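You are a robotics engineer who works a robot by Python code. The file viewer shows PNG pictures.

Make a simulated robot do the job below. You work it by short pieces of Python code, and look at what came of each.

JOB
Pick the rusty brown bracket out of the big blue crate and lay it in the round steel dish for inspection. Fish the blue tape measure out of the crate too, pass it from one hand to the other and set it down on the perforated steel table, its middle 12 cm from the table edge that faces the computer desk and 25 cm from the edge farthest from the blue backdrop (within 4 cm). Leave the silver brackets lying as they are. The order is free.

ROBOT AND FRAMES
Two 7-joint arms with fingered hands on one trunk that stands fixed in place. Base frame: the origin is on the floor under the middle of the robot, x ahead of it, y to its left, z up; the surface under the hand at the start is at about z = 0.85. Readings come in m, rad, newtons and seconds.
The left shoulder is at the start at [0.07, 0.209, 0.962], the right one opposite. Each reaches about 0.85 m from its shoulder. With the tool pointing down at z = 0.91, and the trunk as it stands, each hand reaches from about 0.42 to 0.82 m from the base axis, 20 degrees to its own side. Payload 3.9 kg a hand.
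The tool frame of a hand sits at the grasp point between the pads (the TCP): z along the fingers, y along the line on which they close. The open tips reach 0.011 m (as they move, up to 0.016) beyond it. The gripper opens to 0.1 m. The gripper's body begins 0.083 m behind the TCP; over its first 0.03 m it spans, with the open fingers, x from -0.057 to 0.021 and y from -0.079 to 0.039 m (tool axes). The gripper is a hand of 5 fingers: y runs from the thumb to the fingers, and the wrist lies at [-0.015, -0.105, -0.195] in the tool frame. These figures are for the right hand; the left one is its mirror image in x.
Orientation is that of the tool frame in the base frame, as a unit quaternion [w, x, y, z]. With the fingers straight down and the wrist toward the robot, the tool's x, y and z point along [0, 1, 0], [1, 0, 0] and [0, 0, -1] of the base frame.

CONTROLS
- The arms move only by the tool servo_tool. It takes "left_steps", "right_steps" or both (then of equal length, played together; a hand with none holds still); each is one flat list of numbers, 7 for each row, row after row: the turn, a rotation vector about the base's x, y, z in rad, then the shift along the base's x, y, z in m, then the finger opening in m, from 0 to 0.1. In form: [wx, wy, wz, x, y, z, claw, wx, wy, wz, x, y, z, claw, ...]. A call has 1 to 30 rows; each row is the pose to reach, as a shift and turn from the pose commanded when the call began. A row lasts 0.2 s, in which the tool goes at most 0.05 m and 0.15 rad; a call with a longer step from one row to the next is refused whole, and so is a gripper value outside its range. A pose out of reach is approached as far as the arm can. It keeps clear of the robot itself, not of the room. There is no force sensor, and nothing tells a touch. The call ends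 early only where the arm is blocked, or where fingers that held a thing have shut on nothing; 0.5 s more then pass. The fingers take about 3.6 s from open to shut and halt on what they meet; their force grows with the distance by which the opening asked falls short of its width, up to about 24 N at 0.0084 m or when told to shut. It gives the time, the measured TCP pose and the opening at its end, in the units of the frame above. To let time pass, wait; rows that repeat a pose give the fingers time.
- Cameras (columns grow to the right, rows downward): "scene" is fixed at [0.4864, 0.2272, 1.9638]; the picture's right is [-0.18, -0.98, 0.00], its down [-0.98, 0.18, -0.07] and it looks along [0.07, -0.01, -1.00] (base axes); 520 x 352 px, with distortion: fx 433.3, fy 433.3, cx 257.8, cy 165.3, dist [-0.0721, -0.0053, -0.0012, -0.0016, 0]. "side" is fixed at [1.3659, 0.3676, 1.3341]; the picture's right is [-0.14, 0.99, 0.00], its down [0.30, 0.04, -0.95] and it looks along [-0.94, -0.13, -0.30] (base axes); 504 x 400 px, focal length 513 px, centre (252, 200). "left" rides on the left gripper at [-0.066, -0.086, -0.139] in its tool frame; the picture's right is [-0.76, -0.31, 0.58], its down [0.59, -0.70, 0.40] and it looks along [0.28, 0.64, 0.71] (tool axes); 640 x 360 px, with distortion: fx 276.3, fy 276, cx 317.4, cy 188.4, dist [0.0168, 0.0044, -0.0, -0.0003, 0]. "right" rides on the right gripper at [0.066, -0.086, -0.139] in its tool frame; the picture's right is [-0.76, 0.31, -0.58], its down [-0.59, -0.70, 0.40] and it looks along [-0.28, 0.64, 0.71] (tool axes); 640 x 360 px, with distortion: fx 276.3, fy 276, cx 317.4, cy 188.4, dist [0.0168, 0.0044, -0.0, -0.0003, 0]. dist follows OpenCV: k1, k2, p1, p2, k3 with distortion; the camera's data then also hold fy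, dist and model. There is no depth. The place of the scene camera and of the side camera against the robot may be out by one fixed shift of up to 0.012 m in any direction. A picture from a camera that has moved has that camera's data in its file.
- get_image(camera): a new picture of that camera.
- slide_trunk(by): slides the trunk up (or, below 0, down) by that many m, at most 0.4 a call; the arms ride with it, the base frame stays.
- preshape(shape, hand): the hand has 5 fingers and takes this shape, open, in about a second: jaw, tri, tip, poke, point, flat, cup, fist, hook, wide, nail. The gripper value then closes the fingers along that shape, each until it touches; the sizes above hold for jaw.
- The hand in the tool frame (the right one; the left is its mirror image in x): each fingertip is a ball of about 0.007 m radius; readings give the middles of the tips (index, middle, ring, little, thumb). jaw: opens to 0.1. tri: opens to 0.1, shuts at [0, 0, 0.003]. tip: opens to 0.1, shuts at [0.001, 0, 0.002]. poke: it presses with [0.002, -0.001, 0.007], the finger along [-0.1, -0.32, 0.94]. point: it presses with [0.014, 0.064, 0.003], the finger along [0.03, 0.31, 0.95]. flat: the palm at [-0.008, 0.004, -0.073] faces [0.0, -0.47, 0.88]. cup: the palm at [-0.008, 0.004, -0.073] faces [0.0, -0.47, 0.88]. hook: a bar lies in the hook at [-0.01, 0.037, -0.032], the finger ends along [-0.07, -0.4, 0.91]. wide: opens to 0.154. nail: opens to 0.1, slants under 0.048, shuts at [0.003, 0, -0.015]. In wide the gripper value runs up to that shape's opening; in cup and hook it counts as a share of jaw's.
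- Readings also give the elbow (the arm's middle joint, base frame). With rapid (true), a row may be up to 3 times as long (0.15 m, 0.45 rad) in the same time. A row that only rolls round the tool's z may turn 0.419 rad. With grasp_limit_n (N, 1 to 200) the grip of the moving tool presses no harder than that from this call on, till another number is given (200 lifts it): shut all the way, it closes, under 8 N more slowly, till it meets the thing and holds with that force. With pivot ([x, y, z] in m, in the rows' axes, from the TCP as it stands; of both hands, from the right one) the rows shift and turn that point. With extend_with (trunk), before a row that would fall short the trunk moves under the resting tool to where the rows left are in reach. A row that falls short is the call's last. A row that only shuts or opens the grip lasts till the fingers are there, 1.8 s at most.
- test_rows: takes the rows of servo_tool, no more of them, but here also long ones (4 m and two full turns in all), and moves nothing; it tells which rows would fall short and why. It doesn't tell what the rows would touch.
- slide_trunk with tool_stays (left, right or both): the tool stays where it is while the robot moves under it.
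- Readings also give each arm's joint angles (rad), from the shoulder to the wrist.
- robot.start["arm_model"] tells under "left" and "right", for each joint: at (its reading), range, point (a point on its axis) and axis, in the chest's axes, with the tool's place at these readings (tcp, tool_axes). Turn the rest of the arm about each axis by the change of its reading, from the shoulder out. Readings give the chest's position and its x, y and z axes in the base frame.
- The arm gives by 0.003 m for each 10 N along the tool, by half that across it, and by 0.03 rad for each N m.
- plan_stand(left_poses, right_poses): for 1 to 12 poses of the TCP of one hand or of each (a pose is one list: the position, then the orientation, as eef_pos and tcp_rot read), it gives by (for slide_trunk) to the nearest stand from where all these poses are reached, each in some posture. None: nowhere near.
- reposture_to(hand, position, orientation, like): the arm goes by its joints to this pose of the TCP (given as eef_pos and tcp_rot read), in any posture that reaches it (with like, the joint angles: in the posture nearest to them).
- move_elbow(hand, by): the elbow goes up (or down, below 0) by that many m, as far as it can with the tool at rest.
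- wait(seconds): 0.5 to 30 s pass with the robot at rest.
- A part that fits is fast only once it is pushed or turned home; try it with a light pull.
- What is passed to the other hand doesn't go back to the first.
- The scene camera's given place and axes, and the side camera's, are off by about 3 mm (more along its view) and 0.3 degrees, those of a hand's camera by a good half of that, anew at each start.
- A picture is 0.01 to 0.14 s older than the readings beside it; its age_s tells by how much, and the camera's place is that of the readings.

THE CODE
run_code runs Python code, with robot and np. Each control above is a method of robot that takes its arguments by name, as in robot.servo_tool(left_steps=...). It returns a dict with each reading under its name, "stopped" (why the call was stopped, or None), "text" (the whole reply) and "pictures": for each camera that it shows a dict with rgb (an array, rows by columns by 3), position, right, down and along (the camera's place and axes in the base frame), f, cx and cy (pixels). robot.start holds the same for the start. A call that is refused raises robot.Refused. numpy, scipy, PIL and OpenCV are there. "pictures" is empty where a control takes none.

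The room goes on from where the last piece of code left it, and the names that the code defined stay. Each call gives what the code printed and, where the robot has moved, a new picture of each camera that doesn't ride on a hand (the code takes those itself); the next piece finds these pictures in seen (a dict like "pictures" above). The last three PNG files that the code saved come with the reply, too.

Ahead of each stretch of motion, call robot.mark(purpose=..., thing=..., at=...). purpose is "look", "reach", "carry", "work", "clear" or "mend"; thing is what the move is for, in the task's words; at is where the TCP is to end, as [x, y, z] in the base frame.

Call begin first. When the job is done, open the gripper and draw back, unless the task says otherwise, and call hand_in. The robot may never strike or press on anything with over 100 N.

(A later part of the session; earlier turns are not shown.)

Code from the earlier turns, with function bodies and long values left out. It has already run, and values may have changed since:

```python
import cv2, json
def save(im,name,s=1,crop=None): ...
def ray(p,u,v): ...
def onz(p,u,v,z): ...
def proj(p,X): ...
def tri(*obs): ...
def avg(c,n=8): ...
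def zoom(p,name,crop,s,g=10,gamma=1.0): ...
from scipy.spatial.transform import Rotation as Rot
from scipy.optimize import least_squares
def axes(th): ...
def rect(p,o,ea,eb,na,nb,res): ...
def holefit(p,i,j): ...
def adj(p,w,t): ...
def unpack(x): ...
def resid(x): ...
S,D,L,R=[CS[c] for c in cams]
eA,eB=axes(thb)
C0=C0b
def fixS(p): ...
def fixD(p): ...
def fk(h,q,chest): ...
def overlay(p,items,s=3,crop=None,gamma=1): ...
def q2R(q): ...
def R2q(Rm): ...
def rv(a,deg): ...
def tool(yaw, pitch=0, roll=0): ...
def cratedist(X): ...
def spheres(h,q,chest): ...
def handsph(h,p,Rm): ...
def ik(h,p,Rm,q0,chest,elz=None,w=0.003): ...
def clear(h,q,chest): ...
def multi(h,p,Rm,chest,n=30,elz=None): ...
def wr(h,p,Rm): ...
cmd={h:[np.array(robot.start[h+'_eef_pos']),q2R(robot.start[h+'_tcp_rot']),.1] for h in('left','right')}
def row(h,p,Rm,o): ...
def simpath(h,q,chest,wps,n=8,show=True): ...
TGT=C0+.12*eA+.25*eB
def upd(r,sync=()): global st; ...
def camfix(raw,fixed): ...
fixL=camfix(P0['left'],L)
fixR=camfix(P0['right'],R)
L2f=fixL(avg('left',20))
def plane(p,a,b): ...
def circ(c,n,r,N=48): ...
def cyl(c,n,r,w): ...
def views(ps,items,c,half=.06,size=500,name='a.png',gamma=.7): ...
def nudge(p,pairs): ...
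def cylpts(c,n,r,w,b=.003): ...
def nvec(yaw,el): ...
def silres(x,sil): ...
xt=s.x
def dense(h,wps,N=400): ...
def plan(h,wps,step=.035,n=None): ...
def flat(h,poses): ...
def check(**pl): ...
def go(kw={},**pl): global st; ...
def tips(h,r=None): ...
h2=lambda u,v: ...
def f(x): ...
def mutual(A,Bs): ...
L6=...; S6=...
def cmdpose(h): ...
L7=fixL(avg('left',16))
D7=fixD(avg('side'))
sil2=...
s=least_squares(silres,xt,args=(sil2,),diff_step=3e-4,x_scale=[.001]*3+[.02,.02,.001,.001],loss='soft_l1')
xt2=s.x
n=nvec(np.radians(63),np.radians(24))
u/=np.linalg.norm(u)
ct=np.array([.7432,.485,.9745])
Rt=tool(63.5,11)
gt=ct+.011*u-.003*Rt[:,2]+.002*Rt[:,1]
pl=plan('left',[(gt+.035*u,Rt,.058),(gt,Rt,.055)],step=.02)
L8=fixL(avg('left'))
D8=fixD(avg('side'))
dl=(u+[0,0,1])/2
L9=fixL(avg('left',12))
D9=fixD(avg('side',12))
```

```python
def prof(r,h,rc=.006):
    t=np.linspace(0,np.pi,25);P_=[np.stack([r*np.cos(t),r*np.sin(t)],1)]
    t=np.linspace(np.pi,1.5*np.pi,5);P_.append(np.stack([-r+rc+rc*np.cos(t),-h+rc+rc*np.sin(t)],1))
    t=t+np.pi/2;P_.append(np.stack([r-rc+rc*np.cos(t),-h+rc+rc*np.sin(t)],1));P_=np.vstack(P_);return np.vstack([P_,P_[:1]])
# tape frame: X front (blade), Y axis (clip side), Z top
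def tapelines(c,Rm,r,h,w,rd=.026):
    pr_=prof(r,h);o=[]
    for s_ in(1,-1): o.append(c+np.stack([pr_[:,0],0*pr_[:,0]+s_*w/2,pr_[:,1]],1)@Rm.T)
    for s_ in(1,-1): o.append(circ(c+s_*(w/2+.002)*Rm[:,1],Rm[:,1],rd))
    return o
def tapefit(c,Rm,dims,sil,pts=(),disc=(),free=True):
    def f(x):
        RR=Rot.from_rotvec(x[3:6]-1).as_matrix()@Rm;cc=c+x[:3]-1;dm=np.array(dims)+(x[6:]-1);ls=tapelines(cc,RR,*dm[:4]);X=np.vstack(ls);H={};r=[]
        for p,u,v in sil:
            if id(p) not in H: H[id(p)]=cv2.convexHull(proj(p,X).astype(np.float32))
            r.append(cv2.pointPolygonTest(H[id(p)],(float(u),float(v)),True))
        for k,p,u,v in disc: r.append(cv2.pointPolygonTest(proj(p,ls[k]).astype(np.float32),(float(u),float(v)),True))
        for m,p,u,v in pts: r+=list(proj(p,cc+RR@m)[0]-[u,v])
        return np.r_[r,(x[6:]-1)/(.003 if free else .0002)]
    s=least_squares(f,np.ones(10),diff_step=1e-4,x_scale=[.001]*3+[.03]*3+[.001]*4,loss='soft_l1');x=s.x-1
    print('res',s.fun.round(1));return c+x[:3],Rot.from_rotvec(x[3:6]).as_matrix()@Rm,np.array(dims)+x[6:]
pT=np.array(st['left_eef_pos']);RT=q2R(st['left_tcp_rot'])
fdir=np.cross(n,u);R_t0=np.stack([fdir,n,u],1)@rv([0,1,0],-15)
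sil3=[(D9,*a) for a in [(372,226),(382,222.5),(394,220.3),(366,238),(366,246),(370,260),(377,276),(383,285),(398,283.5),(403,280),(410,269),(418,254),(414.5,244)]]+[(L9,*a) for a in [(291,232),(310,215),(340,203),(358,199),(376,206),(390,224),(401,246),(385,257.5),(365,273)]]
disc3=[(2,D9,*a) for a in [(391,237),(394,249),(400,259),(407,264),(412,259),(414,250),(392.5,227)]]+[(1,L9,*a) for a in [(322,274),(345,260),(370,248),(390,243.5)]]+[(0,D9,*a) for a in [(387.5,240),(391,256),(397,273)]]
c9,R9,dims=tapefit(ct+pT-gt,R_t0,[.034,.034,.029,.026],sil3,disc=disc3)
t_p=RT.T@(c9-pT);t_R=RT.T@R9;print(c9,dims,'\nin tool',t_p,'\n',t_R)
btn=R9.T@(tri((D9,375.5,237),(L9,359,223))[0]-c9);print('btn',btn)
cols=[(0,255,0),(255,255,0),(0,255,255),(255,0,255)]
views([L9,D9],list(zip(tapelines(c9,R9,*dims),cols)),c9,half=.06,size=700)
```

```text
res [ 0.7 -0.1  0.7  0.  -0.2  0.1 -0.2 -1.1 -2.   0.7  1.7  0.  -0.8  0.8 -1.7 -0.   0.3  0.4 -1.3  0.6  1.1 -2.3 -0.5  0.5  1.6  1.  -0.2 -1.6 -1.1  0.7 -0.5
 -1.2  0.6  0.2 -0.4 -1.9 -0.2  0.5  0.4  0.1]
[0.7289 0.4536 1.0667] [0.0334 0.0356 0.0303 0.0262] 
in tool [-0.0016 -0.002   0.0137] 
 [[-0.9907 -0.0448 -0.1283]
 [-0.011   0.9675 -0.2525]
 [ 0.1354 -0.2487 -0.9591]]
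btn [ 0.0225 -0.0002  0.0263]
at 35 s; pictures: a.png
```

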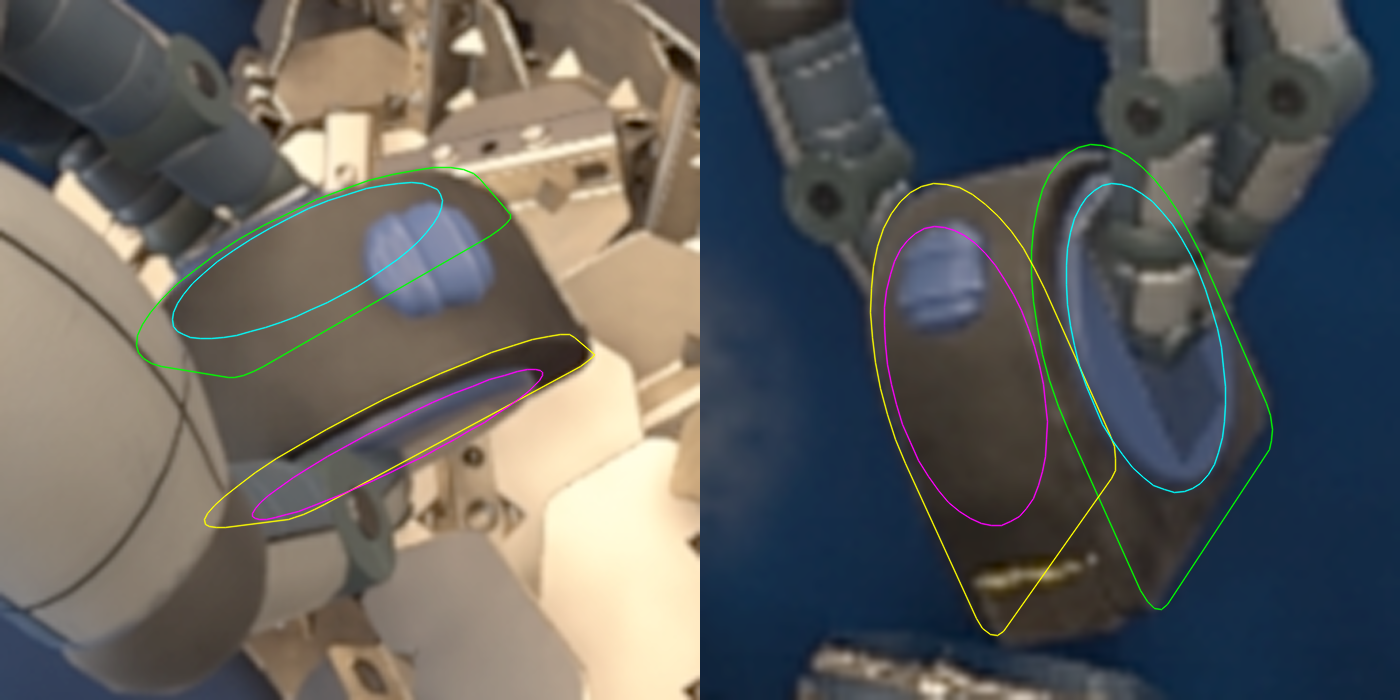

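```python
def tapeR(psi,eps,phi=0):
    n_=nvec(np.radians(psi),np.radians(eps));u_=np.array([0,0,1.])-n_[2]*n_;u_/=np.linalg.norm(u_)
    return np.stack([np.cross(n_,u_),n_,u_],1)@rv([0,1,0],phi)
r_R=np.array([[0,0,1],[1,0,0],[0,1,0.]]).T;r_p=np.array([.003,-.004,-.009])
def hand_poses(H,RH): 
    RL=RH@t_R.T;return H-RL@t_p,RL,H+RH@r_p,RH@r_R
chU=np.array(st['chest position']);qRn=np.array(st['right_joint angles']);qLn=np.array(st['left_joint angles'])
for H,psi,eps in [([.55,.03,1.02],60,-10),([.55,.03,1.02],55,-20),([.56,.05,1.04],65,-15)]:
    H=np.array(H);RH=tapeR(psi,eps,8);pL,RL,pR,RR=hand_poses(H,RH);pre=pR-.07*RR[:,2];print('==',H,psi,eps)
    simpath('left',qLn,chU,[([.68,.41,1.21],tool(60,5)),([.56,.2,1.2],tool(58,-10)),(pL,RL)])
    for elz in (1.12,1.22):
        q,e=ik('right',pre,RR,np.array([1.8,1,.7,2.2,-1.5,-.8,1]),chU,elz,w=1e-4);print(' pre',q.round(2),e)
        dev=[fk('right',qRn+(q-qRn)*t,chU)[0].round(2) for t in(.25,.5,.75)];print(' ',dev)
        simpath('right',q,chU,[(pR,RR),(TGT+[0,0,.07],tool(0)),(TGT+[0,0,.02],tool(0))])
```

```text
== [0.55 0.03 1.02] 60 -10
[0.68 0.41 1.21] [ 2.28  0.58  0.81  0.96 -1.1  -1.71  1.77] err 0.0 ('palm', 0.059) elb [0.27 0.35 1.34] min|q6| 1.44
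[0.56 0.2  1.2 ] [ 2.56  0.53  0.82  1.52 -0.61 -1.94  2.29] err 0.0 ('palm', 0.109) elb [0.23 0.34 1.4 ] min|q6| 1.76
[0.552 0.037 1.032] [ 2.2   0.27  0.89  1.48 -0.6  -1.6   2.49] err 0.0 ('palm', 0.097) elb [0.31 0.26 1.35] min|q6| 1.6
 pre [ 1.06  1.13  1.6   2.36 -0.57  1.01 -0.26] 2.517549491911313e-07
  [array([0.54, 0.1 , 1.06]), array([0.5 , 0.14, 1.05]), array([0.51, 0.08, 1.05])]
[0.549 0.024 1.012] [ 1.09  0.86  1.58  2.17 -0.56  1.1  -0.32] err 0.0 ('palm', 0.287) elb [ 0.26 -0.41  1.1 ] min|q6| 1.02
[ 0.522 -0.023  0.919] [ 1.77  0.57  1.14  1.98  0.52  1.38 -1.89] err 0.0 ('cam', 0.255) elb [ 0.32 -0.34  1.23] min|q6| 1.03
[ 0.522 -0.023  0.869] [ 1.68  0.53  1.08  1.93  0.42  1.32 -1.8 ] err 0.0 ('cam', 0.255) elb [ 0.33 -0.33  1.21] min|q6| 1.32
 pre [ 1.83  0.97  0.81  2.36 -0.65  1.14  0.12] 2.2285768798072402e-08
  [array([0.59, 0.03, 1.09]), array([0.56, 0.05, 1.05]), array([0.54, 0.03, 1.03])]
[0.549 0.024 1.012] [ 1.74  0.7   0.93  2.17 -0.57  1.23  0.13] err 0.0 ('palm', 0.287) elb [ 0.3  -0.38  1.21] min|q6| 1.16
[ 0.522 -0.023  0.919] [ 2.4  -0.03  0.49  1.98  1.04  0.59 -1.17] err 0.0 ('cam', 0.255) elb [ 0.28 -0.19  1.39] min|q6| 0.59
[ 0.522 -0.023  0.869] [ 2.25 -0.05  0.47  1.93  0.84  0.65 -1.03] err 0.0 ('cam', 0.255) elb [ 0.31 -0.18  1.35] min|q6| 0.6
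== [0.55 0.03 1.02] 55 -20
[0.68 0.41 1.21] [ 2.28  0.58  0.81  0.96 -1.1  -1.71  1.77] err 0.0 ('palm', 0.059) elb [0.27 0.35 1.34] min|q6| 1.44
[0.56 0.2  1.2 ] [ 2.56  0.53  0.82  1.52 -0.61 -1.94  2.29] err 0.0 ('palm', 0.109) elb [0.23 0.34 1.4 ] min|q6| 1.76
[0.554 0.039 1.03 ] [ 2.13  0.35  0.94  1.42 -0.54 -1.59  2.29] err 0.0 ('palm', 0.092) elb [0.31 0.29 1.33] min|q6| 1.59
 pre [ 1.11  1.05  1.68  2.43 -0.35  1.32 -0.64] 1.205881434326222e-07
  [array([0.53, 0.12, 1.08]), array([0.5 , 0.16, 1.08]), array([0.51, 0.1 , 1.08])]
[0.547 0.023 1.013] [ 1.12  0.79  1.64  2.2  -0.4   1.36 -0.63] err 0.0 ('palm', 0.287) elb [ 0.27 -0.39  1.1 ] min|q6| 1.33
[ 0.522 -0.023  0.919] [ 1.61  0.62  1.3   1.98  0.4   1.49 -2.02] err 0.0 ('cam', 0.255) elb [ 0.32 -0.35  1.2 ] min|q6| 1.29
[ 0.522 -0.023  0.869] [ 1.53  0.59  1.24  1.93  0.32  1.42 -1.94] err 0.0 ('cam', 0.255) elb [ 0.32 -0.34  1.17] min|q6| 1.42
 pre [ 1.8   0.96  1.02  2.43 -0.32  1.31 -0.26] 8.649678208250487e-08
  [array([0.58, 0.06, 1.1 ]), array([0.55, 0.08, 1.08]), array([0.54, 0.05, 1.06])]
[0.547 0.023 1.013] [ 1.62  0.73  1.16  2.2  -0.32  1.36 -0.28] err 0.0 ('palm', 0.287) elb [ 0.3  -0.38  1.19] min|q6| 1.32
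[ 0.522 -0.023  0.919] [ 2.04  0.41  0.86  1.98  0.73  1.12 -1.64] err 0.0 ('cam', 0.255) elb [ 0.32 -0.3   1.3 ] min|q6| 1.08
[ 0.522 -0.023  0.869] [ 1.94  0.36  0.81  1.93  0.61  1.09 -1.54] err 0.0 ('cam', 0.255) elb [ 0.34 -0.29  1.27] min|q6| 1.09
== [0.56 0.05 1.04] 65 -15
[0.68 0.41 1.21] [ 2.28  0.58  0.81  0.96 -1.1  -1.71  1.77] err 0.0 ('palm', 0.059) elb [0.27 0.35 1.34] min|q6| 1.44
[0.56 0.2  1.2 ] [ 2.56  0.53  0.82  1.52 -0.61 -1.94  2.29] err 0.0 ('palm', 0.109) elb [0.23 0.34 1.4 ] min|q6| 1.76
[0.562 0.058 1.051] [ 2.22  0.33  0.88  1.43 -0.51 -1.63  2.47] err 0.0 ('palm', 0.093) elb [0.3  0.28 1.35] min|q6| 1.63
 pre [ 1.06  1.08  1.77  2.32 -0.2   0.92 -0.55] 3.85055090929045e-07
  [array([0.53, 0.12, 1.08]), array([0.49, 0.16, 1.09]), array([0.51, 0.1 , 1.09])]
[0.559 0.044 1.032] [ 1.12  0.82  1.68  2.14 -0.28  1.02 -0.55] err 0.0 ('palm', 0.268) elb [ 0.27 -0.4   1.1 ] min|q6| 0.94
[ 0.522 -0.023  0.919] [ 1.72  0.59  1.19  1.98  0.48  1.42 -1.94] err 0.0 ('cam', 0.255) elb [ 0.32 -0.35  1.22] min|q6| 1.0
[ 0.522 -0.023  0.869] [ 1.63  0.55  1.14  1.93  0.38  1.36 -1.85] err 0.0 ('cam', 0.255) elb [ 0.33 -0.34  1.2 ] min|q6| 1.36
 pre [ 1.82  1.01  1.    2.32 -0.33  0.93 -0.09] 5.803828479211907e-08
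  [array([0.58, 0.05, 1.1 ]), array([0.55, 0.07, 1.07]), array([0.54, 0.05, 1.07])]
[0.559 0.044 1.032] [ 1.71  0.74  1.09  2.14 -0.33  1.03 -0.07] err 0.0 ('palm', 0.268) elb [ 0.3  -0.38  1.21] min|q6| 0.95
[ 0.522 -0.023  0.919] [ 2.29  0.15  0.61  1.98  0.94  0.8  -1.36] err 0.0 ('cam', 0.255) elb [ 0.3  -0.24  1.36] min|q6| 0.76
[ 0.522 -0.023  0.869] [ 2.16  0.11  0.57  1.93  0.78  0.81 -1.22] err 0.0 ('cam', 0.255) elb [ 0.32 -0.22  1.33] min|q6| 0.8
at 35 s; pictures: none, as the robot has not moved
```

```python
H=np.array([.553,.025,1.02]);RH=tapeR(60,-12,8);pL,RL,pR,RR=hand_poses(H,RH);pre=pR-.07*RR[:,2]
qp,e=ik('right',pre,RR,np.array([1.83,.97,.81,2.36,-.65,1.14,.12]),chU,1.2,w=1e-4);print(qp,e)
robot.mark(purpose='reach',thing='blue tape measure',at=list(pR))
st=robot.preshape(shape='tri',hand='right')
upd(robot.reposture_to(hand='right',position=list(pre),orientation=R2q(RR),like=[float(a) for a in qp]))
cmd['right'][:2]=[pre,RR]
pl=plan('left',[([.69,.41,1.21],tool(62,6),0),([.575,.21,1.205],tool(60,-12),0),(pL,RL,0)],step=.032)
check(left=pl)
print('tape-crate',min(cratedist(np.vstack(tapelines(p+Rm@t_p,Rm@t_R,*dims))).min() for p,Rm,o in pl))
rs=spheres('right',np.array(st['right_joint angles']),chU)+[('tip',x,.012) for x in tips('right')]
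m=min(mutual(handsph('left',p,Rm)+[('wrist',wr('left',p,Rm),.055),('tape',p+Rm@t_p,.035)],rs) for p,Rm,o in pl);print(m)
print(cmdpose('left'),cmd['left'][0],cmdpose('right'),pre)
```

```text
[ 1.7173  1.0568  0.9663  2.3661 -0.5618  1.0748 -0.0152] 1.8645189696897926e-08
clock: 39.0
left_eef_pos: [0.7289, 0.4523, 1.0799]
left_tcp_rot: [0.024, 0.226, 0.969, 0.095]
left_opening: 0.0263
left_shape: tri
left_fingertips: [[-0.0087, 0.0174, 0.0038], [0.0092, 0.0175, 0.0047], [0.023, -0.0203, -0.0546], [0.032, -0.0168, -0.0625], [-0.0022, -0.026, 0.0017]]
left_joint angles: [2.014, 0.524, 0.709, 0.829, -1.307, -1.401, 1.827]
left_elbow: [0.3136, 0.3374, 1.2809]
right_eef_pos: [0.5177, -0.0398, 1.0266]
right_tcp_rot: [-0.35, 0.699, 0.342, 0.522]
right_opening: 0.0999
right_shape: tri
right_fingertips: [[0.0087, 0.0543, -0.0004], [-0.0086, 0.0576, 0.0046], [-0.0242, -0.0165, -0.0412], [-0.0337, -0.0162, -0.0482], [0.0, -0.0581, 0.0035]]
right_joint angles: [1.735, 1.054, 0.949, 2.37, -0.56, 1.077, -0.012]
right_elbow: [0.232, -0.4484, 1.2019]
trunk travel left (down, up): [-0.834, 0.006]
chest position: [-0.0002, 0.0008, 1.1925]
chest axes: [[1.0, 0.0, -0.0005], [0.0, 1.0, -0.0003], [0.0005, 0.0003, 1.0]]
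every row is in reach
left fingertips at the last pose, as now bent (base frame): [[0.57, 0.04, 1.02], [0.554, 0.049, 1.02], [0.539, 0.049, 1.09], [0.534, 0.058, 1.095], [0.546, 0.01, 1.041]]
left 22 rows; end q [ 2.2   0.26  0.89  1.45 -0.57 -1.59  2.46] err 0.0 min clear ('palm', 0.059) end ('palm', 0.165)
tape-crate 0.03375771563266275
(np.float64(0.04242015702004576), 'tape', 'tip')
[0.7272 0.4532 1.0809] [0.727  0.4533 1.081 ] [ 0.5174 -0.0403  1.0262] [ 0.5173 -0.0402  1.0263]
at 39 s; pictures: scene, side
```

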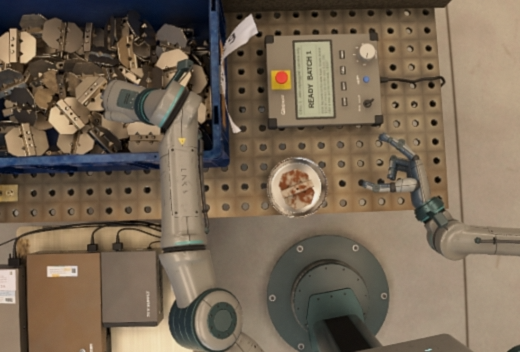

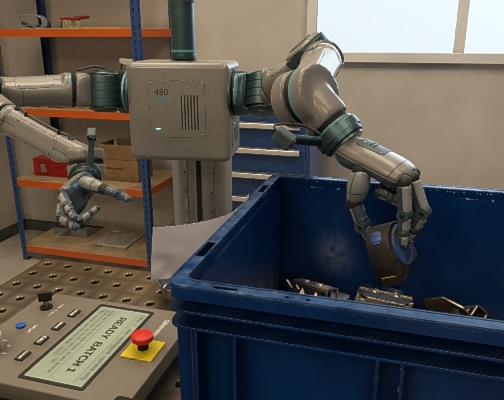

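```python
robot.mark(purpose='carry',thing='blue tape measure',at=list(pL))
go(left=pl)
La,Ra,Da,Sa=fixL(avg('left')),fixR(avg('right',12)),fixD(avg('side',12)),fixS(avg('scene',12))
pT=np.array(st['left_eef_pos']);RT=q2R(st['left_tcp_rot']);ca,Rca=pT+RT@t_p,RT@t_R
views([La,Da,Ra,Sa],list(zip(tapelines(ca,Rca,*dims),cols)),ca,half=.075,size=600)
save(Ra['rgb'],'r.png',2);zoom(Sa,'b.png',(90,35,230,165),8,gamma=.7)
```

```text
t 44.0 stopped None chest [0.001, 0.0004, 1.1907]
left [0.5565, 0.0319, 1.0301] err [ 0.0011 -0.0007 -0.0013] [-0.0016 -0.0008  0.0027] open 0.0263 
 q [2.196, 0.251, 0.881, 1.436, -0.564, -1.585, 2.452] elbow [0.3099, 0.2584, 1.3425] 
 tips [[-0.0086, 0.0164, 0.0035], [0.0092, 0.0175, 0.0047], [0.023, -0.0203, -0.0546], [0.032, -0.0168, -0.0625], [-0.0003, -0.0261, 0.0021]]
["left joints allow a turn about the tool's z of: [3.491, -0.698]"]
at 44 s; pictures: scene, side, a.png, r.png, b.png
```

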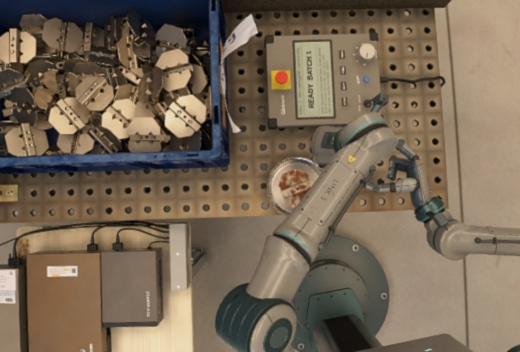

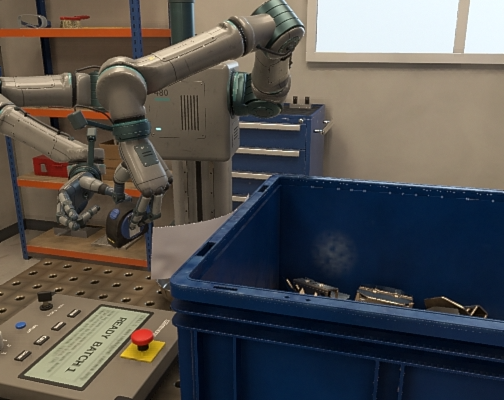

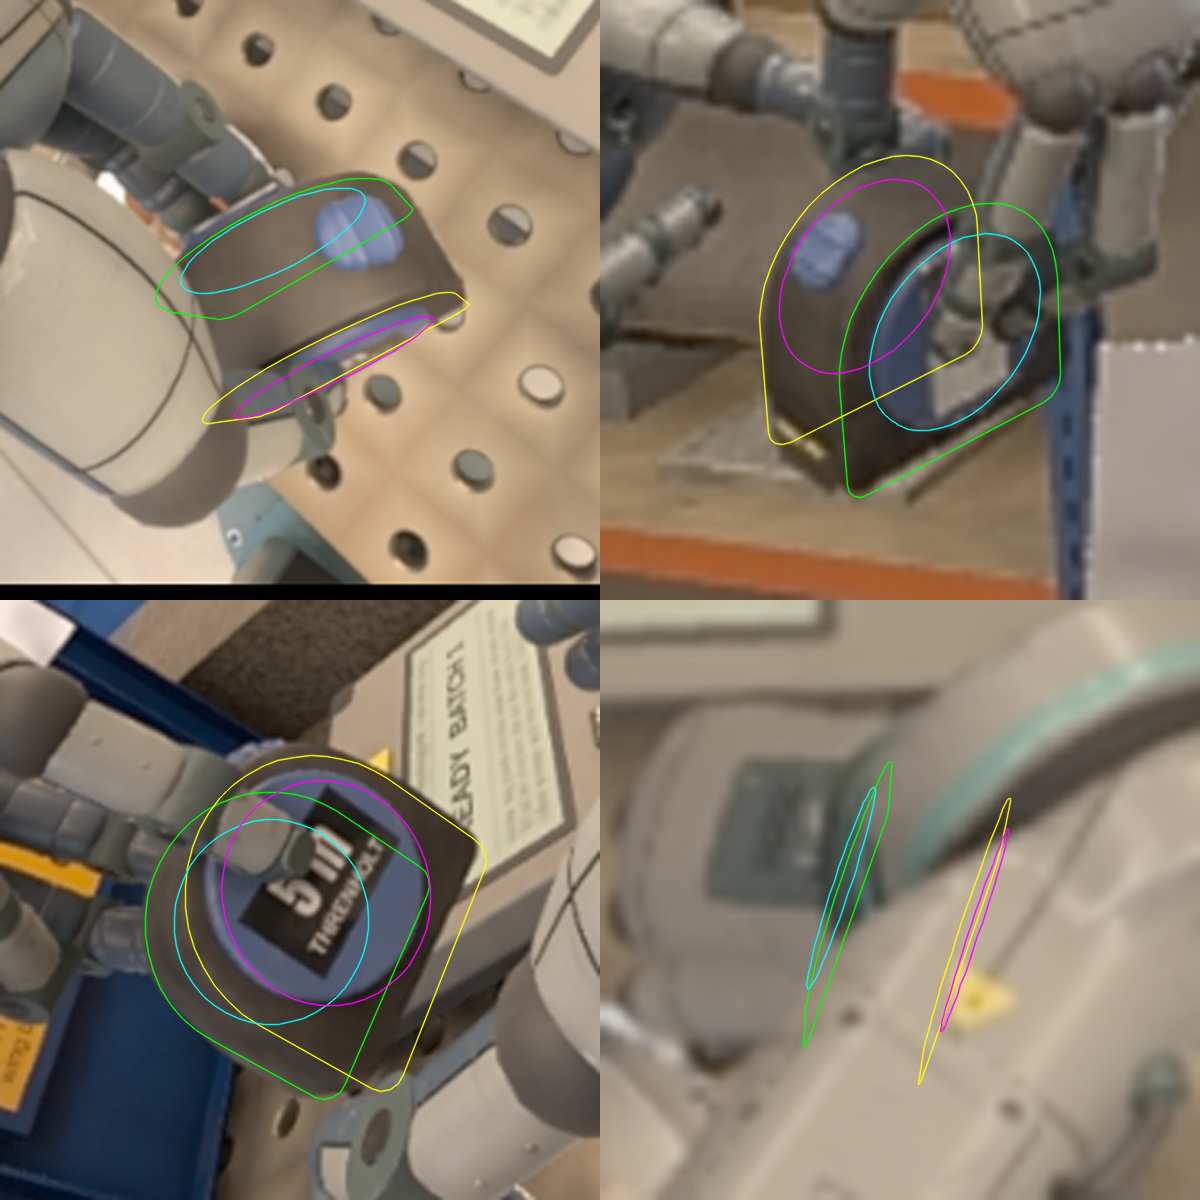

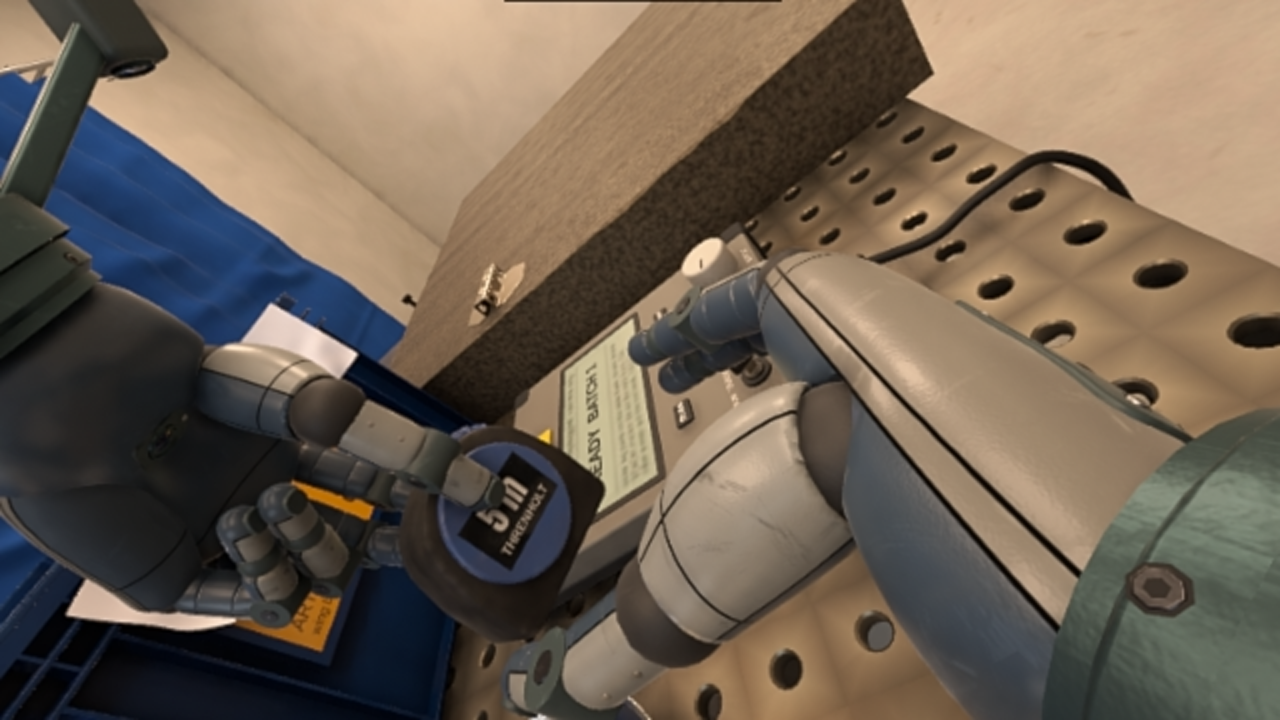

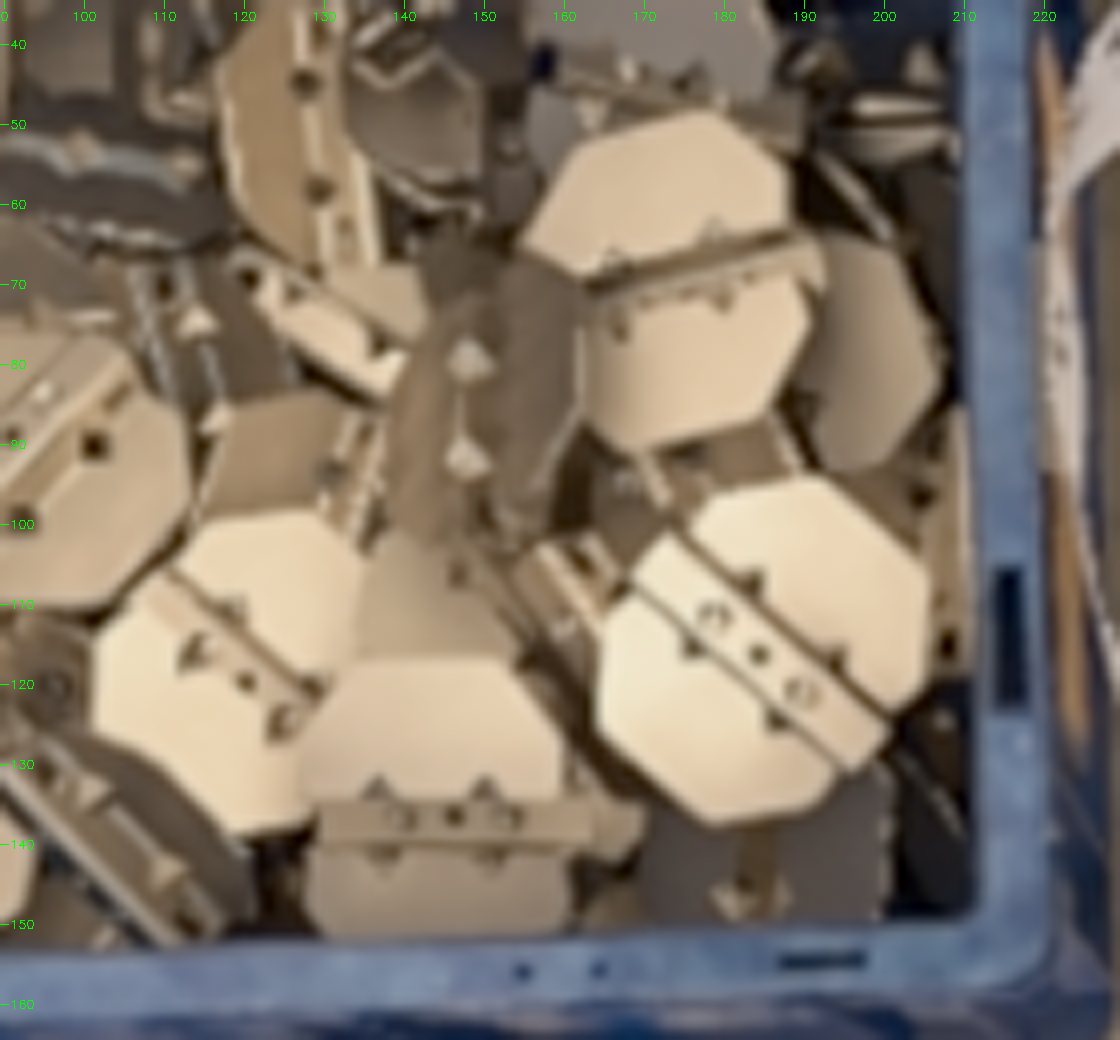

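```python
def vpix(p,c,half,size,x,y):
    u,v=proj(p,c)[0];h=int(half*p['f']/((c-p['position'])@p['along']));s=size/(2*h)
    return int(u)-h+x/s-.5,int(v)-h+y/s-.5
V=lambda p,x,y:(p,*vpix(p,ca,.075,600,x%600,y%600))
sil4=[V(Ra,*a) for a in [(147,940),(165,1000),(230,1058),(290,1093),(325,1100),(385,1075),(420,985),(470,880),(478,845),(420,797),(360,757),(310,742)]]+[V(Da,*a) for a in [(760,320),(765,390),(775,432),(845,492),(900,468),(980,428),(1050,385),(780,245),(820,190)]]+[(La,*a) for a in [(291,232),(310,215),(340,203),(358,199),(376,206),(390,224),(401,246),(385,257.5),(365,273)]]
disc4=[(3,*V(Ra,*a)) for a in [(428,890),(400,968),(330,1002),(395,805)]]+[(1,La,*a) for a in [(322,274),(345,260),(370,248),(390,243.5)]]
cb,Rcb,dims2=tapefit(ca,Rca,dims,sil4,disc=disc4)
print(Rca.T@(cb-ca),np.degrees(Rot.from_matrix(Rca.T@Rcb).as_rotvec()),dims2)
print('left tips in tape',(tips('left')-cb)@Rcb)
r_p=np.array([.003,-.0045,-.008]);pR=cb+Rcb@r_p;RR=Rcb@r_R
tp=pR+np.array([[.0085,.04,.003],[-.0085,.04,.003],[0,-.043,.003]])@RR.T
views([La,Da,Ra],list(zip(tapelines(cb,Rcb,*dims2),cols))+[(x,(255,0,0)) for x in tp],cb,half=.07,size=520)
plR=plan('right',[(pR-.03*RR[:,2],RR,.095),(pR,RR,.088)],step=.022);check(right=plR)
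```

```text
res [ 2.2  0.7 -0.6 -0.3 -1.1 -0.2  1.2  0.1 -0.   0.2 -0.  -1.5  0.7  0.5  1.2 -0.4  0.6 -0.3 -0.1  0.3 -0.1  0.8 -1.9 -0.1  0.3  0.  -2.2  0.3  1.6 -1.1  0.5
  0.6 -0.4 -0.7  0.5 -0.2 -0.5  1.6  0.5 -0.8 -0.2  0.2]
[0.001  0.0007 0.0005] [-0.3958  2.3273  1.3187] [0.0349 0.0333 0.0298 0.0267]
left tips in tape [[ 0.0046  0.0198  0.0058]
 [-0.0127  0.0202  0.0014]
 [-0.0371 -0.0022  0.065 ]
 [-0.0473  0.003   0.0701]
 [-0.0047 -0.0212  0.0162]]
every row is in reach
right fingertips at the last pose, as now bent (base frame): [[0.603, -0.009, 1.01], [0.601, -0.008, 0.992], [0.514, -0.011, 1.0], [0.509, -0.018, 0.992], [0.506, 0.05, 1.021]]
right 6 rows; end q [ 1.68  0.79  1.04  2.18 -0.45  1.11  0.03] err 0.0 min clear ('palm', 0.293) end ('palm', 0.293)
at 44 s; pictures: scene, side, a.png
```

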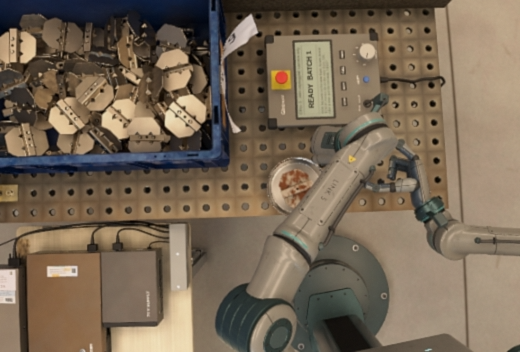

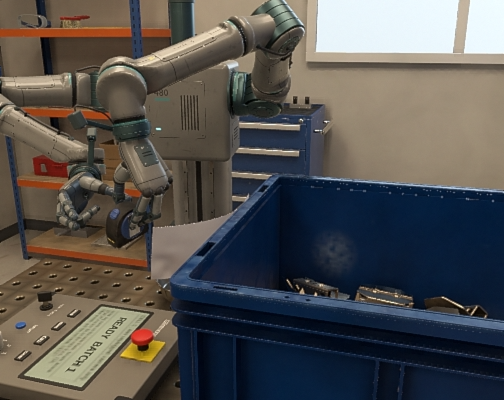

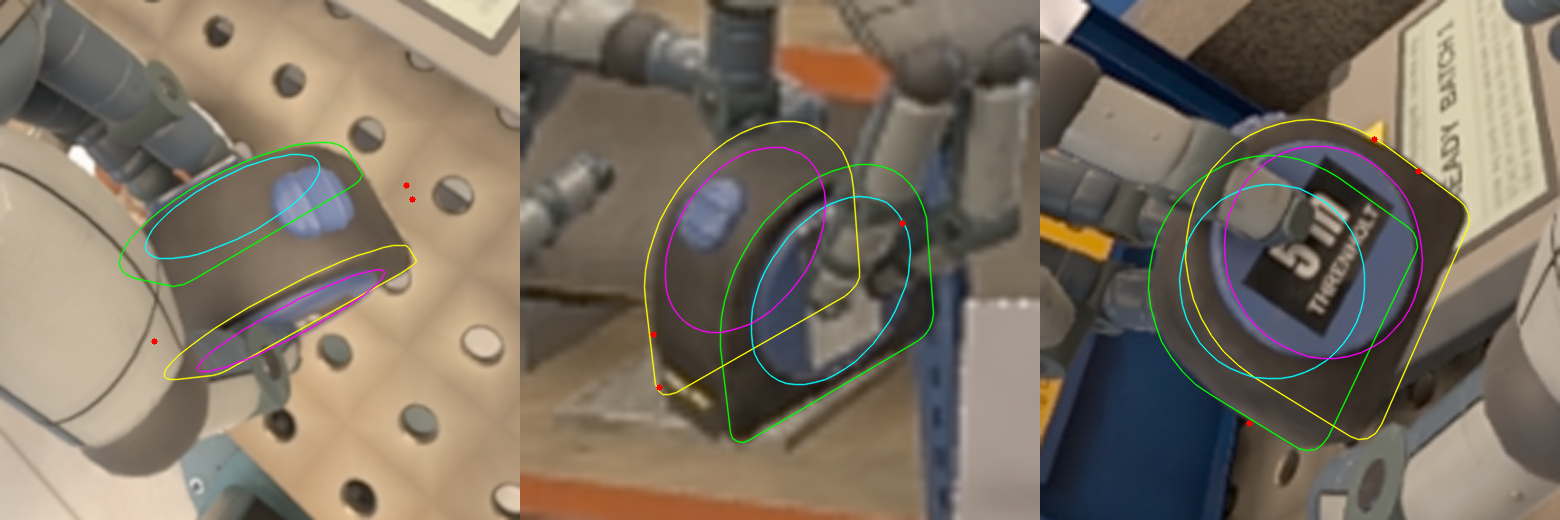

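```python
robot.mark(purpose='reach',thing='blue tape measure',at=list(pR))
go(right=plR)
if st['stopped'] is None and np.linalg.norm(np.array(st['right_eef_pos'])-pR)<.003:
    go({'grasp_limit_n':18},right=[(pR,RR,0.)])
print(st['left_eef_pos'],st['left_opening'],st['left_fingertips'])
Lb,Rb_,Db=fixL(avg('left')),fixR(avg('right')),fixD(avg('side'))
views([Lb,Db,Rb_],list(zip(tapelines(cb,Rcb,*dims2),cols))[1:2],cb,half=.08,size=520)
```

```text
t 45.6 stopped None chest [0.001, 0.0001, 1.1907]
right [0.5533, 0.0173, 1.0118] err [-0.0005 -0.001   0.0001] [ 0.0037 -0.0061  0.002 ] open 0.0873 
 q [1.684, 0.782, 1.021, 2.169, -0.473, 1.107, 0.056] elbow [0.2915, -0.3932, 1.1996] 
 tips [[0.009, 0.0507, 0.0015], [-0.009, 0.0515, 0.0034], [-0.023, -0.0168, -0.0409], [-0.0329, -0.0155, -0.0489], [0.0005, -0.0514, 0.0018]]
["right joints allow a turn about the tool's z of: [4.712, -5.934]"]
t 47.3 stopped None chest [0.001, 0.0002, 1.1907]
right [0.5531, 0.0173, 1.0118] err [-0.0007 -0.001   0.0001] [ 0.0013 -0.0044  0.0034] open 0.0615 
 q [1.686, 0.782, 1.019, 2.171, -0.473, 1.107, 0.056] elbow [0.2915, -0.3932, 1.1996] 
 tips [[0.0092, 0.0363, 0.0035], [-0.0088, 0.0373, 0.004], [-0.023, -0.019, -0.0482], [-0.033, -0.0178, -0.0569], [-0.0004, -0.0435, 0.0042]]
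["right joints allow a turn about the tool's z of: [4.712, -5.934]"]
[0.5565, 0.032, 1.0303] 0.0274 [[-0.0074, 0.0159, 0.0032], [0.0092, 0.0175, 0.0047], [0.023, -0.0203, -0.0546], [0.032, -0.0168, -0.0625], [0.0009, -0.0263, 0.0017]]
at 47 s; pictures: scene, side, a.png
```

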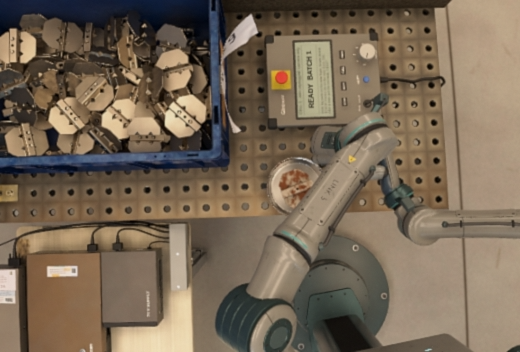

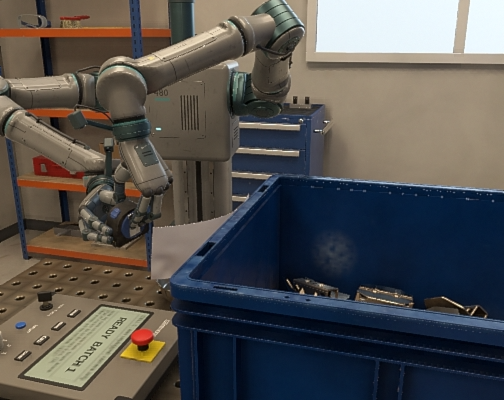

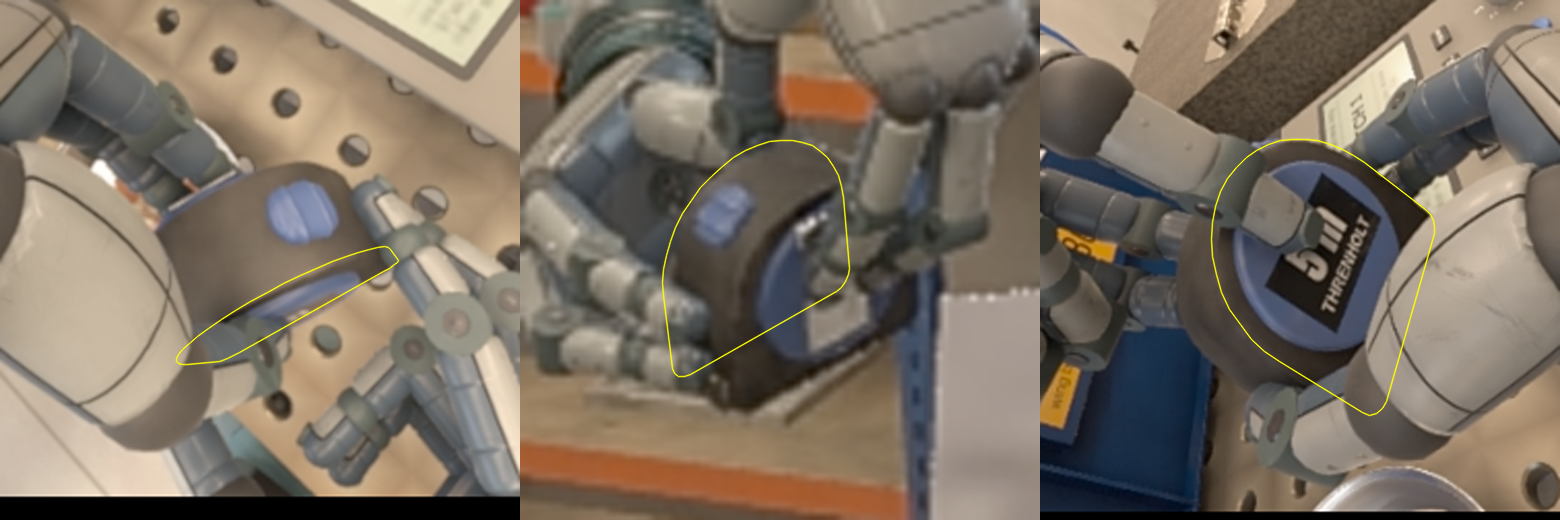

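```python
pL0,RL0=cmd['left'][:2];pend=np.array([.47,.26,1.13]);Rend=rv([0,0,1],-25)@RL0
robot.mark(purpose='clear',thing='blue tape measure',at=list(pend))
o0=cmd['left'][2];cmd['left'][2]=.052
plL=[(pL0,RL0,.052)]+plan('left',[(pL0+.055*Rcb[:,2],RL0,.06),(pL0+[-.03,.11,.095],rv([0,0,1],-10)@RL0,.075),(pend,Rend,.09)],step=.03)
cmd['left'][2]=o0
check(left=plL);tc=min(cratedist(p+np.array([[0,.055,.005],[0,-.055,.005],[.04,.02,-.03]])@Rm.T).min() for p,Rm,o in plL);print(tc)
if tc>.03 and 'every row' in robot.test_rows(left_steps=flat('left',plL))['text']:
    go(left=plL)
    print(st['right_eef_pos'],st['right_opening'],st['right_fingertips'])
    Rc,Dc,Sc=fixR(avg('right',12)),fixD(avg('side',12)),fixS(avg('scene',12))
    views([Rc,Dc,Sc],list(zip(tapelines(cb,Rcb,*dims2),cols)),cb,half=.07,size=520)
```

```text
every row is in reach
left fingertips at the last pose, as now bent (base frame): [[0.485, 0.262, 1.12], [0.475, 0.275, 1.119], [0.462, 0.281, 1.189], [0.461, 0.292, 1.194], [0.45, 0.246, 1.14]]
left 14 rows; end q [ 2.57  1.05  0.85  1.86 -0.64 -1.95  1.94] err 0.0 min clear ('palm', 0.055) end ('palm', 0.064)
0.05671752397467071
t 51.2 stopped None chest [0.001, -0.0, 1.1912]
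left [0.4689, 0.2587, 1.1292] err [-0.0011 -0.0013 -0.0008] [ 0.0006 -0.0045 -0.0003] open 0.0892 
 q [2.56, 1.052, 0.86, 1.869, -0.651, -1.955, 1.943] elbow [0.1736, 0.4472, 1.3159] 
 tips [[-0.0084, 0.0512, 0.0022], [0.0081, 0.0514, 0.0045], [0.024, -0.0171, -0.0407], [0.0331, -0.0159, -0.0491], [0.0002, -0.0531, 0.0031]]
["left joints allow a turn about the tool's z of: [2.793, -1.571]"]
[0.5531, 0.0173, 1.0114] 0.0601 [[0.0077, 0.0362, 0.0039], [-0.0088, 0.0373, 0.004], [-0.0236, -0.0189, -0.0554], [-0.0318, -0.0167, -0.0626], [-0.0004, -0.044, 0.0044]]
at 51 s; pictures: scene, side, a.png
```

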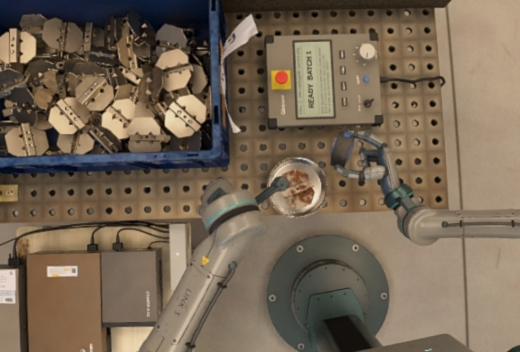

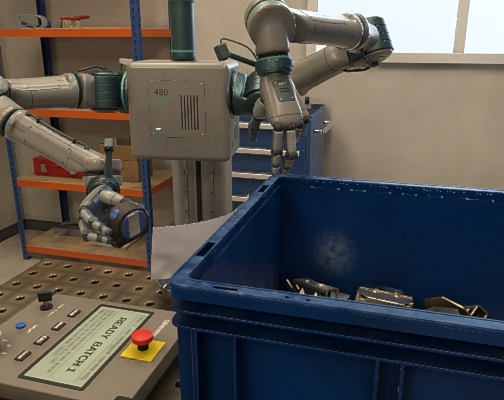

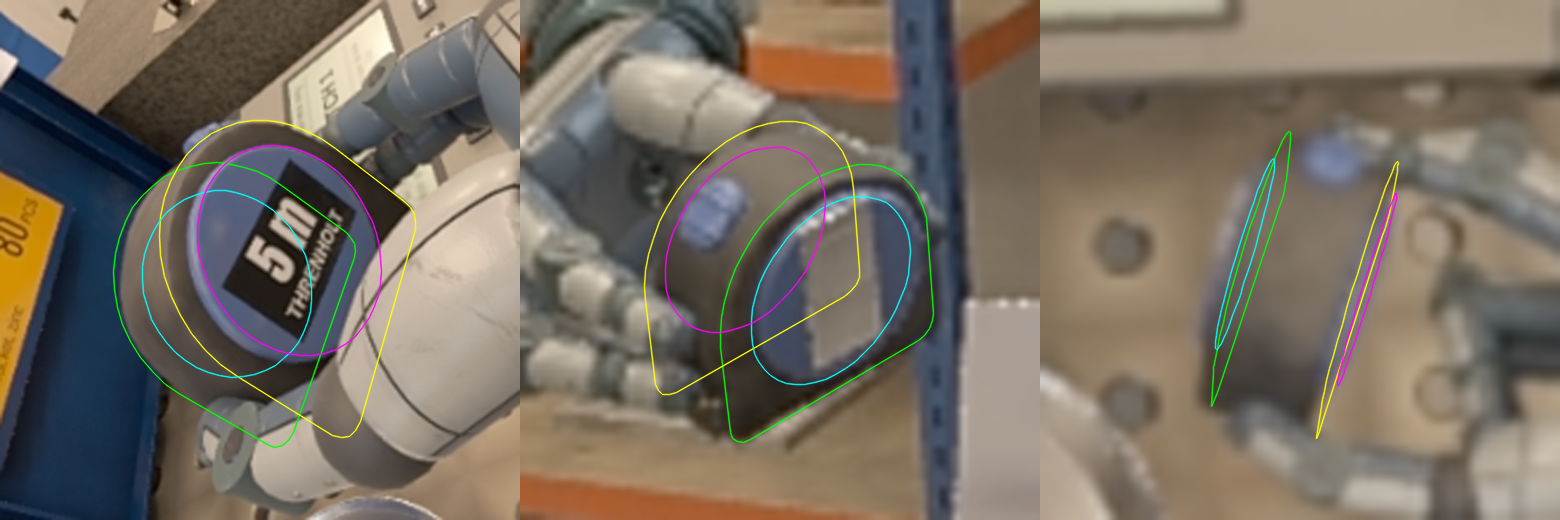

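```python
hp=[(1051,451),(986,330),(939,240),(815,267),(1150,300),(1078,208),(1237,172),(1147,627),(1251,425)]
for z in (.8485,.851,.854):
    X=np.array([onz(L6,*h2(*a),z) for a in hp]);ab=np.stack([(X-C0)@eA,(X-C0)@eB],1);gq=np.round((ab-.025)/.05)*.05+.025;d=ab-gq
    print(z,d.mean(0),d.std(0),'scale',np.sqrt(((ab-ab.mean(0))**2).sum()/((gq-gq.mean(0))**2).sum()))
pT=np.array(st['right_eef_pos']);RT=q2R(st['right_tcp_rot']);u_p=RT.T@(cb+.0005*Rcb[:,1]-pT);u_R=RT.T@Rcb;print(u_p)
Rf=np.stack([eA,[0,0,-1.],eB],1);Rp=Rf@u_R.T;pp=np.array([TGT[0],TGT[1],.85+.0165])-Rp@u_p;print(pp)
plR=plan('right',[(pp+[0,0,.05],Rp,0),(pp+[0,0,.008],Rp,0)],step=.036)+[(pp+[0,0,.004],Rp,0),(pp+[0,0,.001],Rp,0)]
check(right=plR)
ls=spheres('left',np.array(st['left_joint angles']),chU)
print(min(mutual(handsph('right',p,Rm),ls) for p,Rm,o in plR),min(min(a[1][2]-a[2] for a in handsph('right',p,Rm)) for p,Rm,o in plR))
for p,Rm,o in plR[::2]: print(p.round(3),(p+Rm@[-.009,.06,-.03]).round(3),(p+Rm@[-.05,.03,-.045]).round(3))
print('key',tri((Sc,368,102),(Dc,44.5,294)),'box edge',onz(S,340,126,.895))
```

```text
0.8485 [0.0016 0.0006] [0.0004 0.0003] scale 1.0068769894200877
0.851 [-0.0001  0.002 ] [0.0004 0.0004] scale 0.9932872349754475
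0.854 [-0.0023  0.0037] [0.0012 0.001 ] scale 0.9769795296418793
[ 0.0085 -0.0029  0.0061]
[ 0.5234 -0.0322  0.8726]
every row is in reach
right fingertips at the last pose, as now bent (base frame): [[0.56, -0.029, 0.869], [0.559, -0.046, 0.869], [0.501, -0.053, 0.929], [0.502, -0.062, 0.937], [0.48, -0.025, 0.87]]
right 19 rows; end q [ 2.15  0.14  0.61  1.93  0.83  0.93 -1.24] err 0.0 min clear ('cam', 0.246) end ('cam', 0.246)
(np.float64(0.19102720778341), 'cam', 'cam') 0.9014945765855321
[0.553 0.017 1.012] [ 0.588 -0.039  1.   ] [ 0.545 -0.042  0.969]
[0.549 0.011 1.011] [ 0.587 -0.045  1.008] [ 0.543 -0.056  0.98 ]
[0.545 0.003 1.009] [ 0.586 -0.05   1.015] [ 0.542 -0.068  0.992]
[ 0.54  -0.004  1.006] [ 0.586 -0.052  1.02 ] [ 0.542 -0.078  1.003]
[ 0.536 -0.012  1.   ] [ 0.585 -0.053  1.02 ] [ 0.543 -0.084  1.012]
[ 0.531 -0.019  0.99 ] [ 0.584 -0.053  1.015] [ 0.544 -0.087  1.015]
[ 0.527 -0.027  0.971] [ 0.583 -0.051  1.   ] [ 0.545 -0.088  1.009]
[ 0.523 -0.032  0.916] [ 0.582 -0.05   0.946] [ 0.546 -0.086  0.961]
[ 0.523 -0.032  0.881] [ 0.582 -0.05   0.91 ] [ 0.546 -0.086  0.925]
[ 0.523 -0.032  0.874] [ 0.582 -0.05   0.903] [ 0.546 -0.086  0.918]
key (array([ 0.6627, -0.0787,  0.9255]), [np.float64(0.0017544593890916394), np.float64(0.0017544593890917045)]) box edge [ 0.6202 -0.005   0.895 ]
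at 51 s; pictures: scene, side
```

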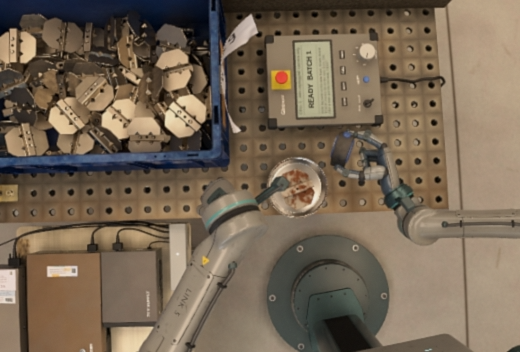

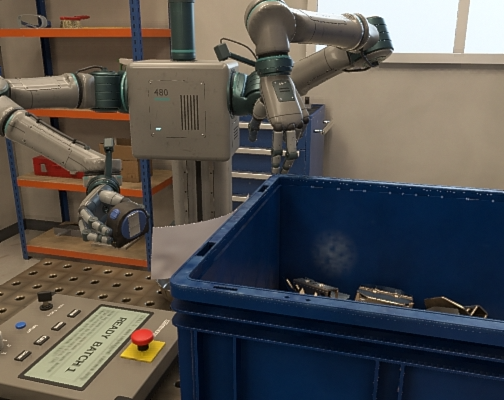

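```python
robot.mark(purpose='carry',thing='blue tape measure',at=list(pp))
plR=plR[:-2]+[(pp+[0,0,.003],Rp,0),(pp-[0,0,.001],Rp,0)]
go(right=plR)
Rd_,Dd,Sd,Ld=fixR(avg('right')),fixD(avg('side')),fixS(avg('scene')),fixL(avg('left'))
pT=np.array(st['right_eef_pos']);RT=q2R(st['right_tcp_rot']);cd=pT+RT@u_p;print(cd)
views([Rd_,Dd,Sd],list(zip(tapelines(cd,RT@u_R,*dims2),cols))[:2],cd,half=.09,size=520)
```

```text
t 55.4 stopped None chest [0.0005, 0.0008, 1.1919]
right [0.523, -0.0309, 0.8716] err [-0.0004  0.0013  0.    ] [ 0.0012 -0.0017 -0.0024] open 0.06 
 q [2.149, 0.113, 0.599, 1.916, 0.843, 0.911, -1.218] elbow [0.3252, -0.2245, 1.3267] 
 tips [[0.0084, 0.0362, 0.0035], [-0.0088, 0.0373, 0.004], [-0.0236, -0.0189, -0.0554], [-0.0318, -0.0167, -0.0626], [-0.0005, -0.0443, 0.0035]]
["right joints allow a turn about the tool's z of: [5.411, -5.236]"]
[ 0.5213 -0.022   0.8655]
at 55 s; pictures: scene, side, a.png
```

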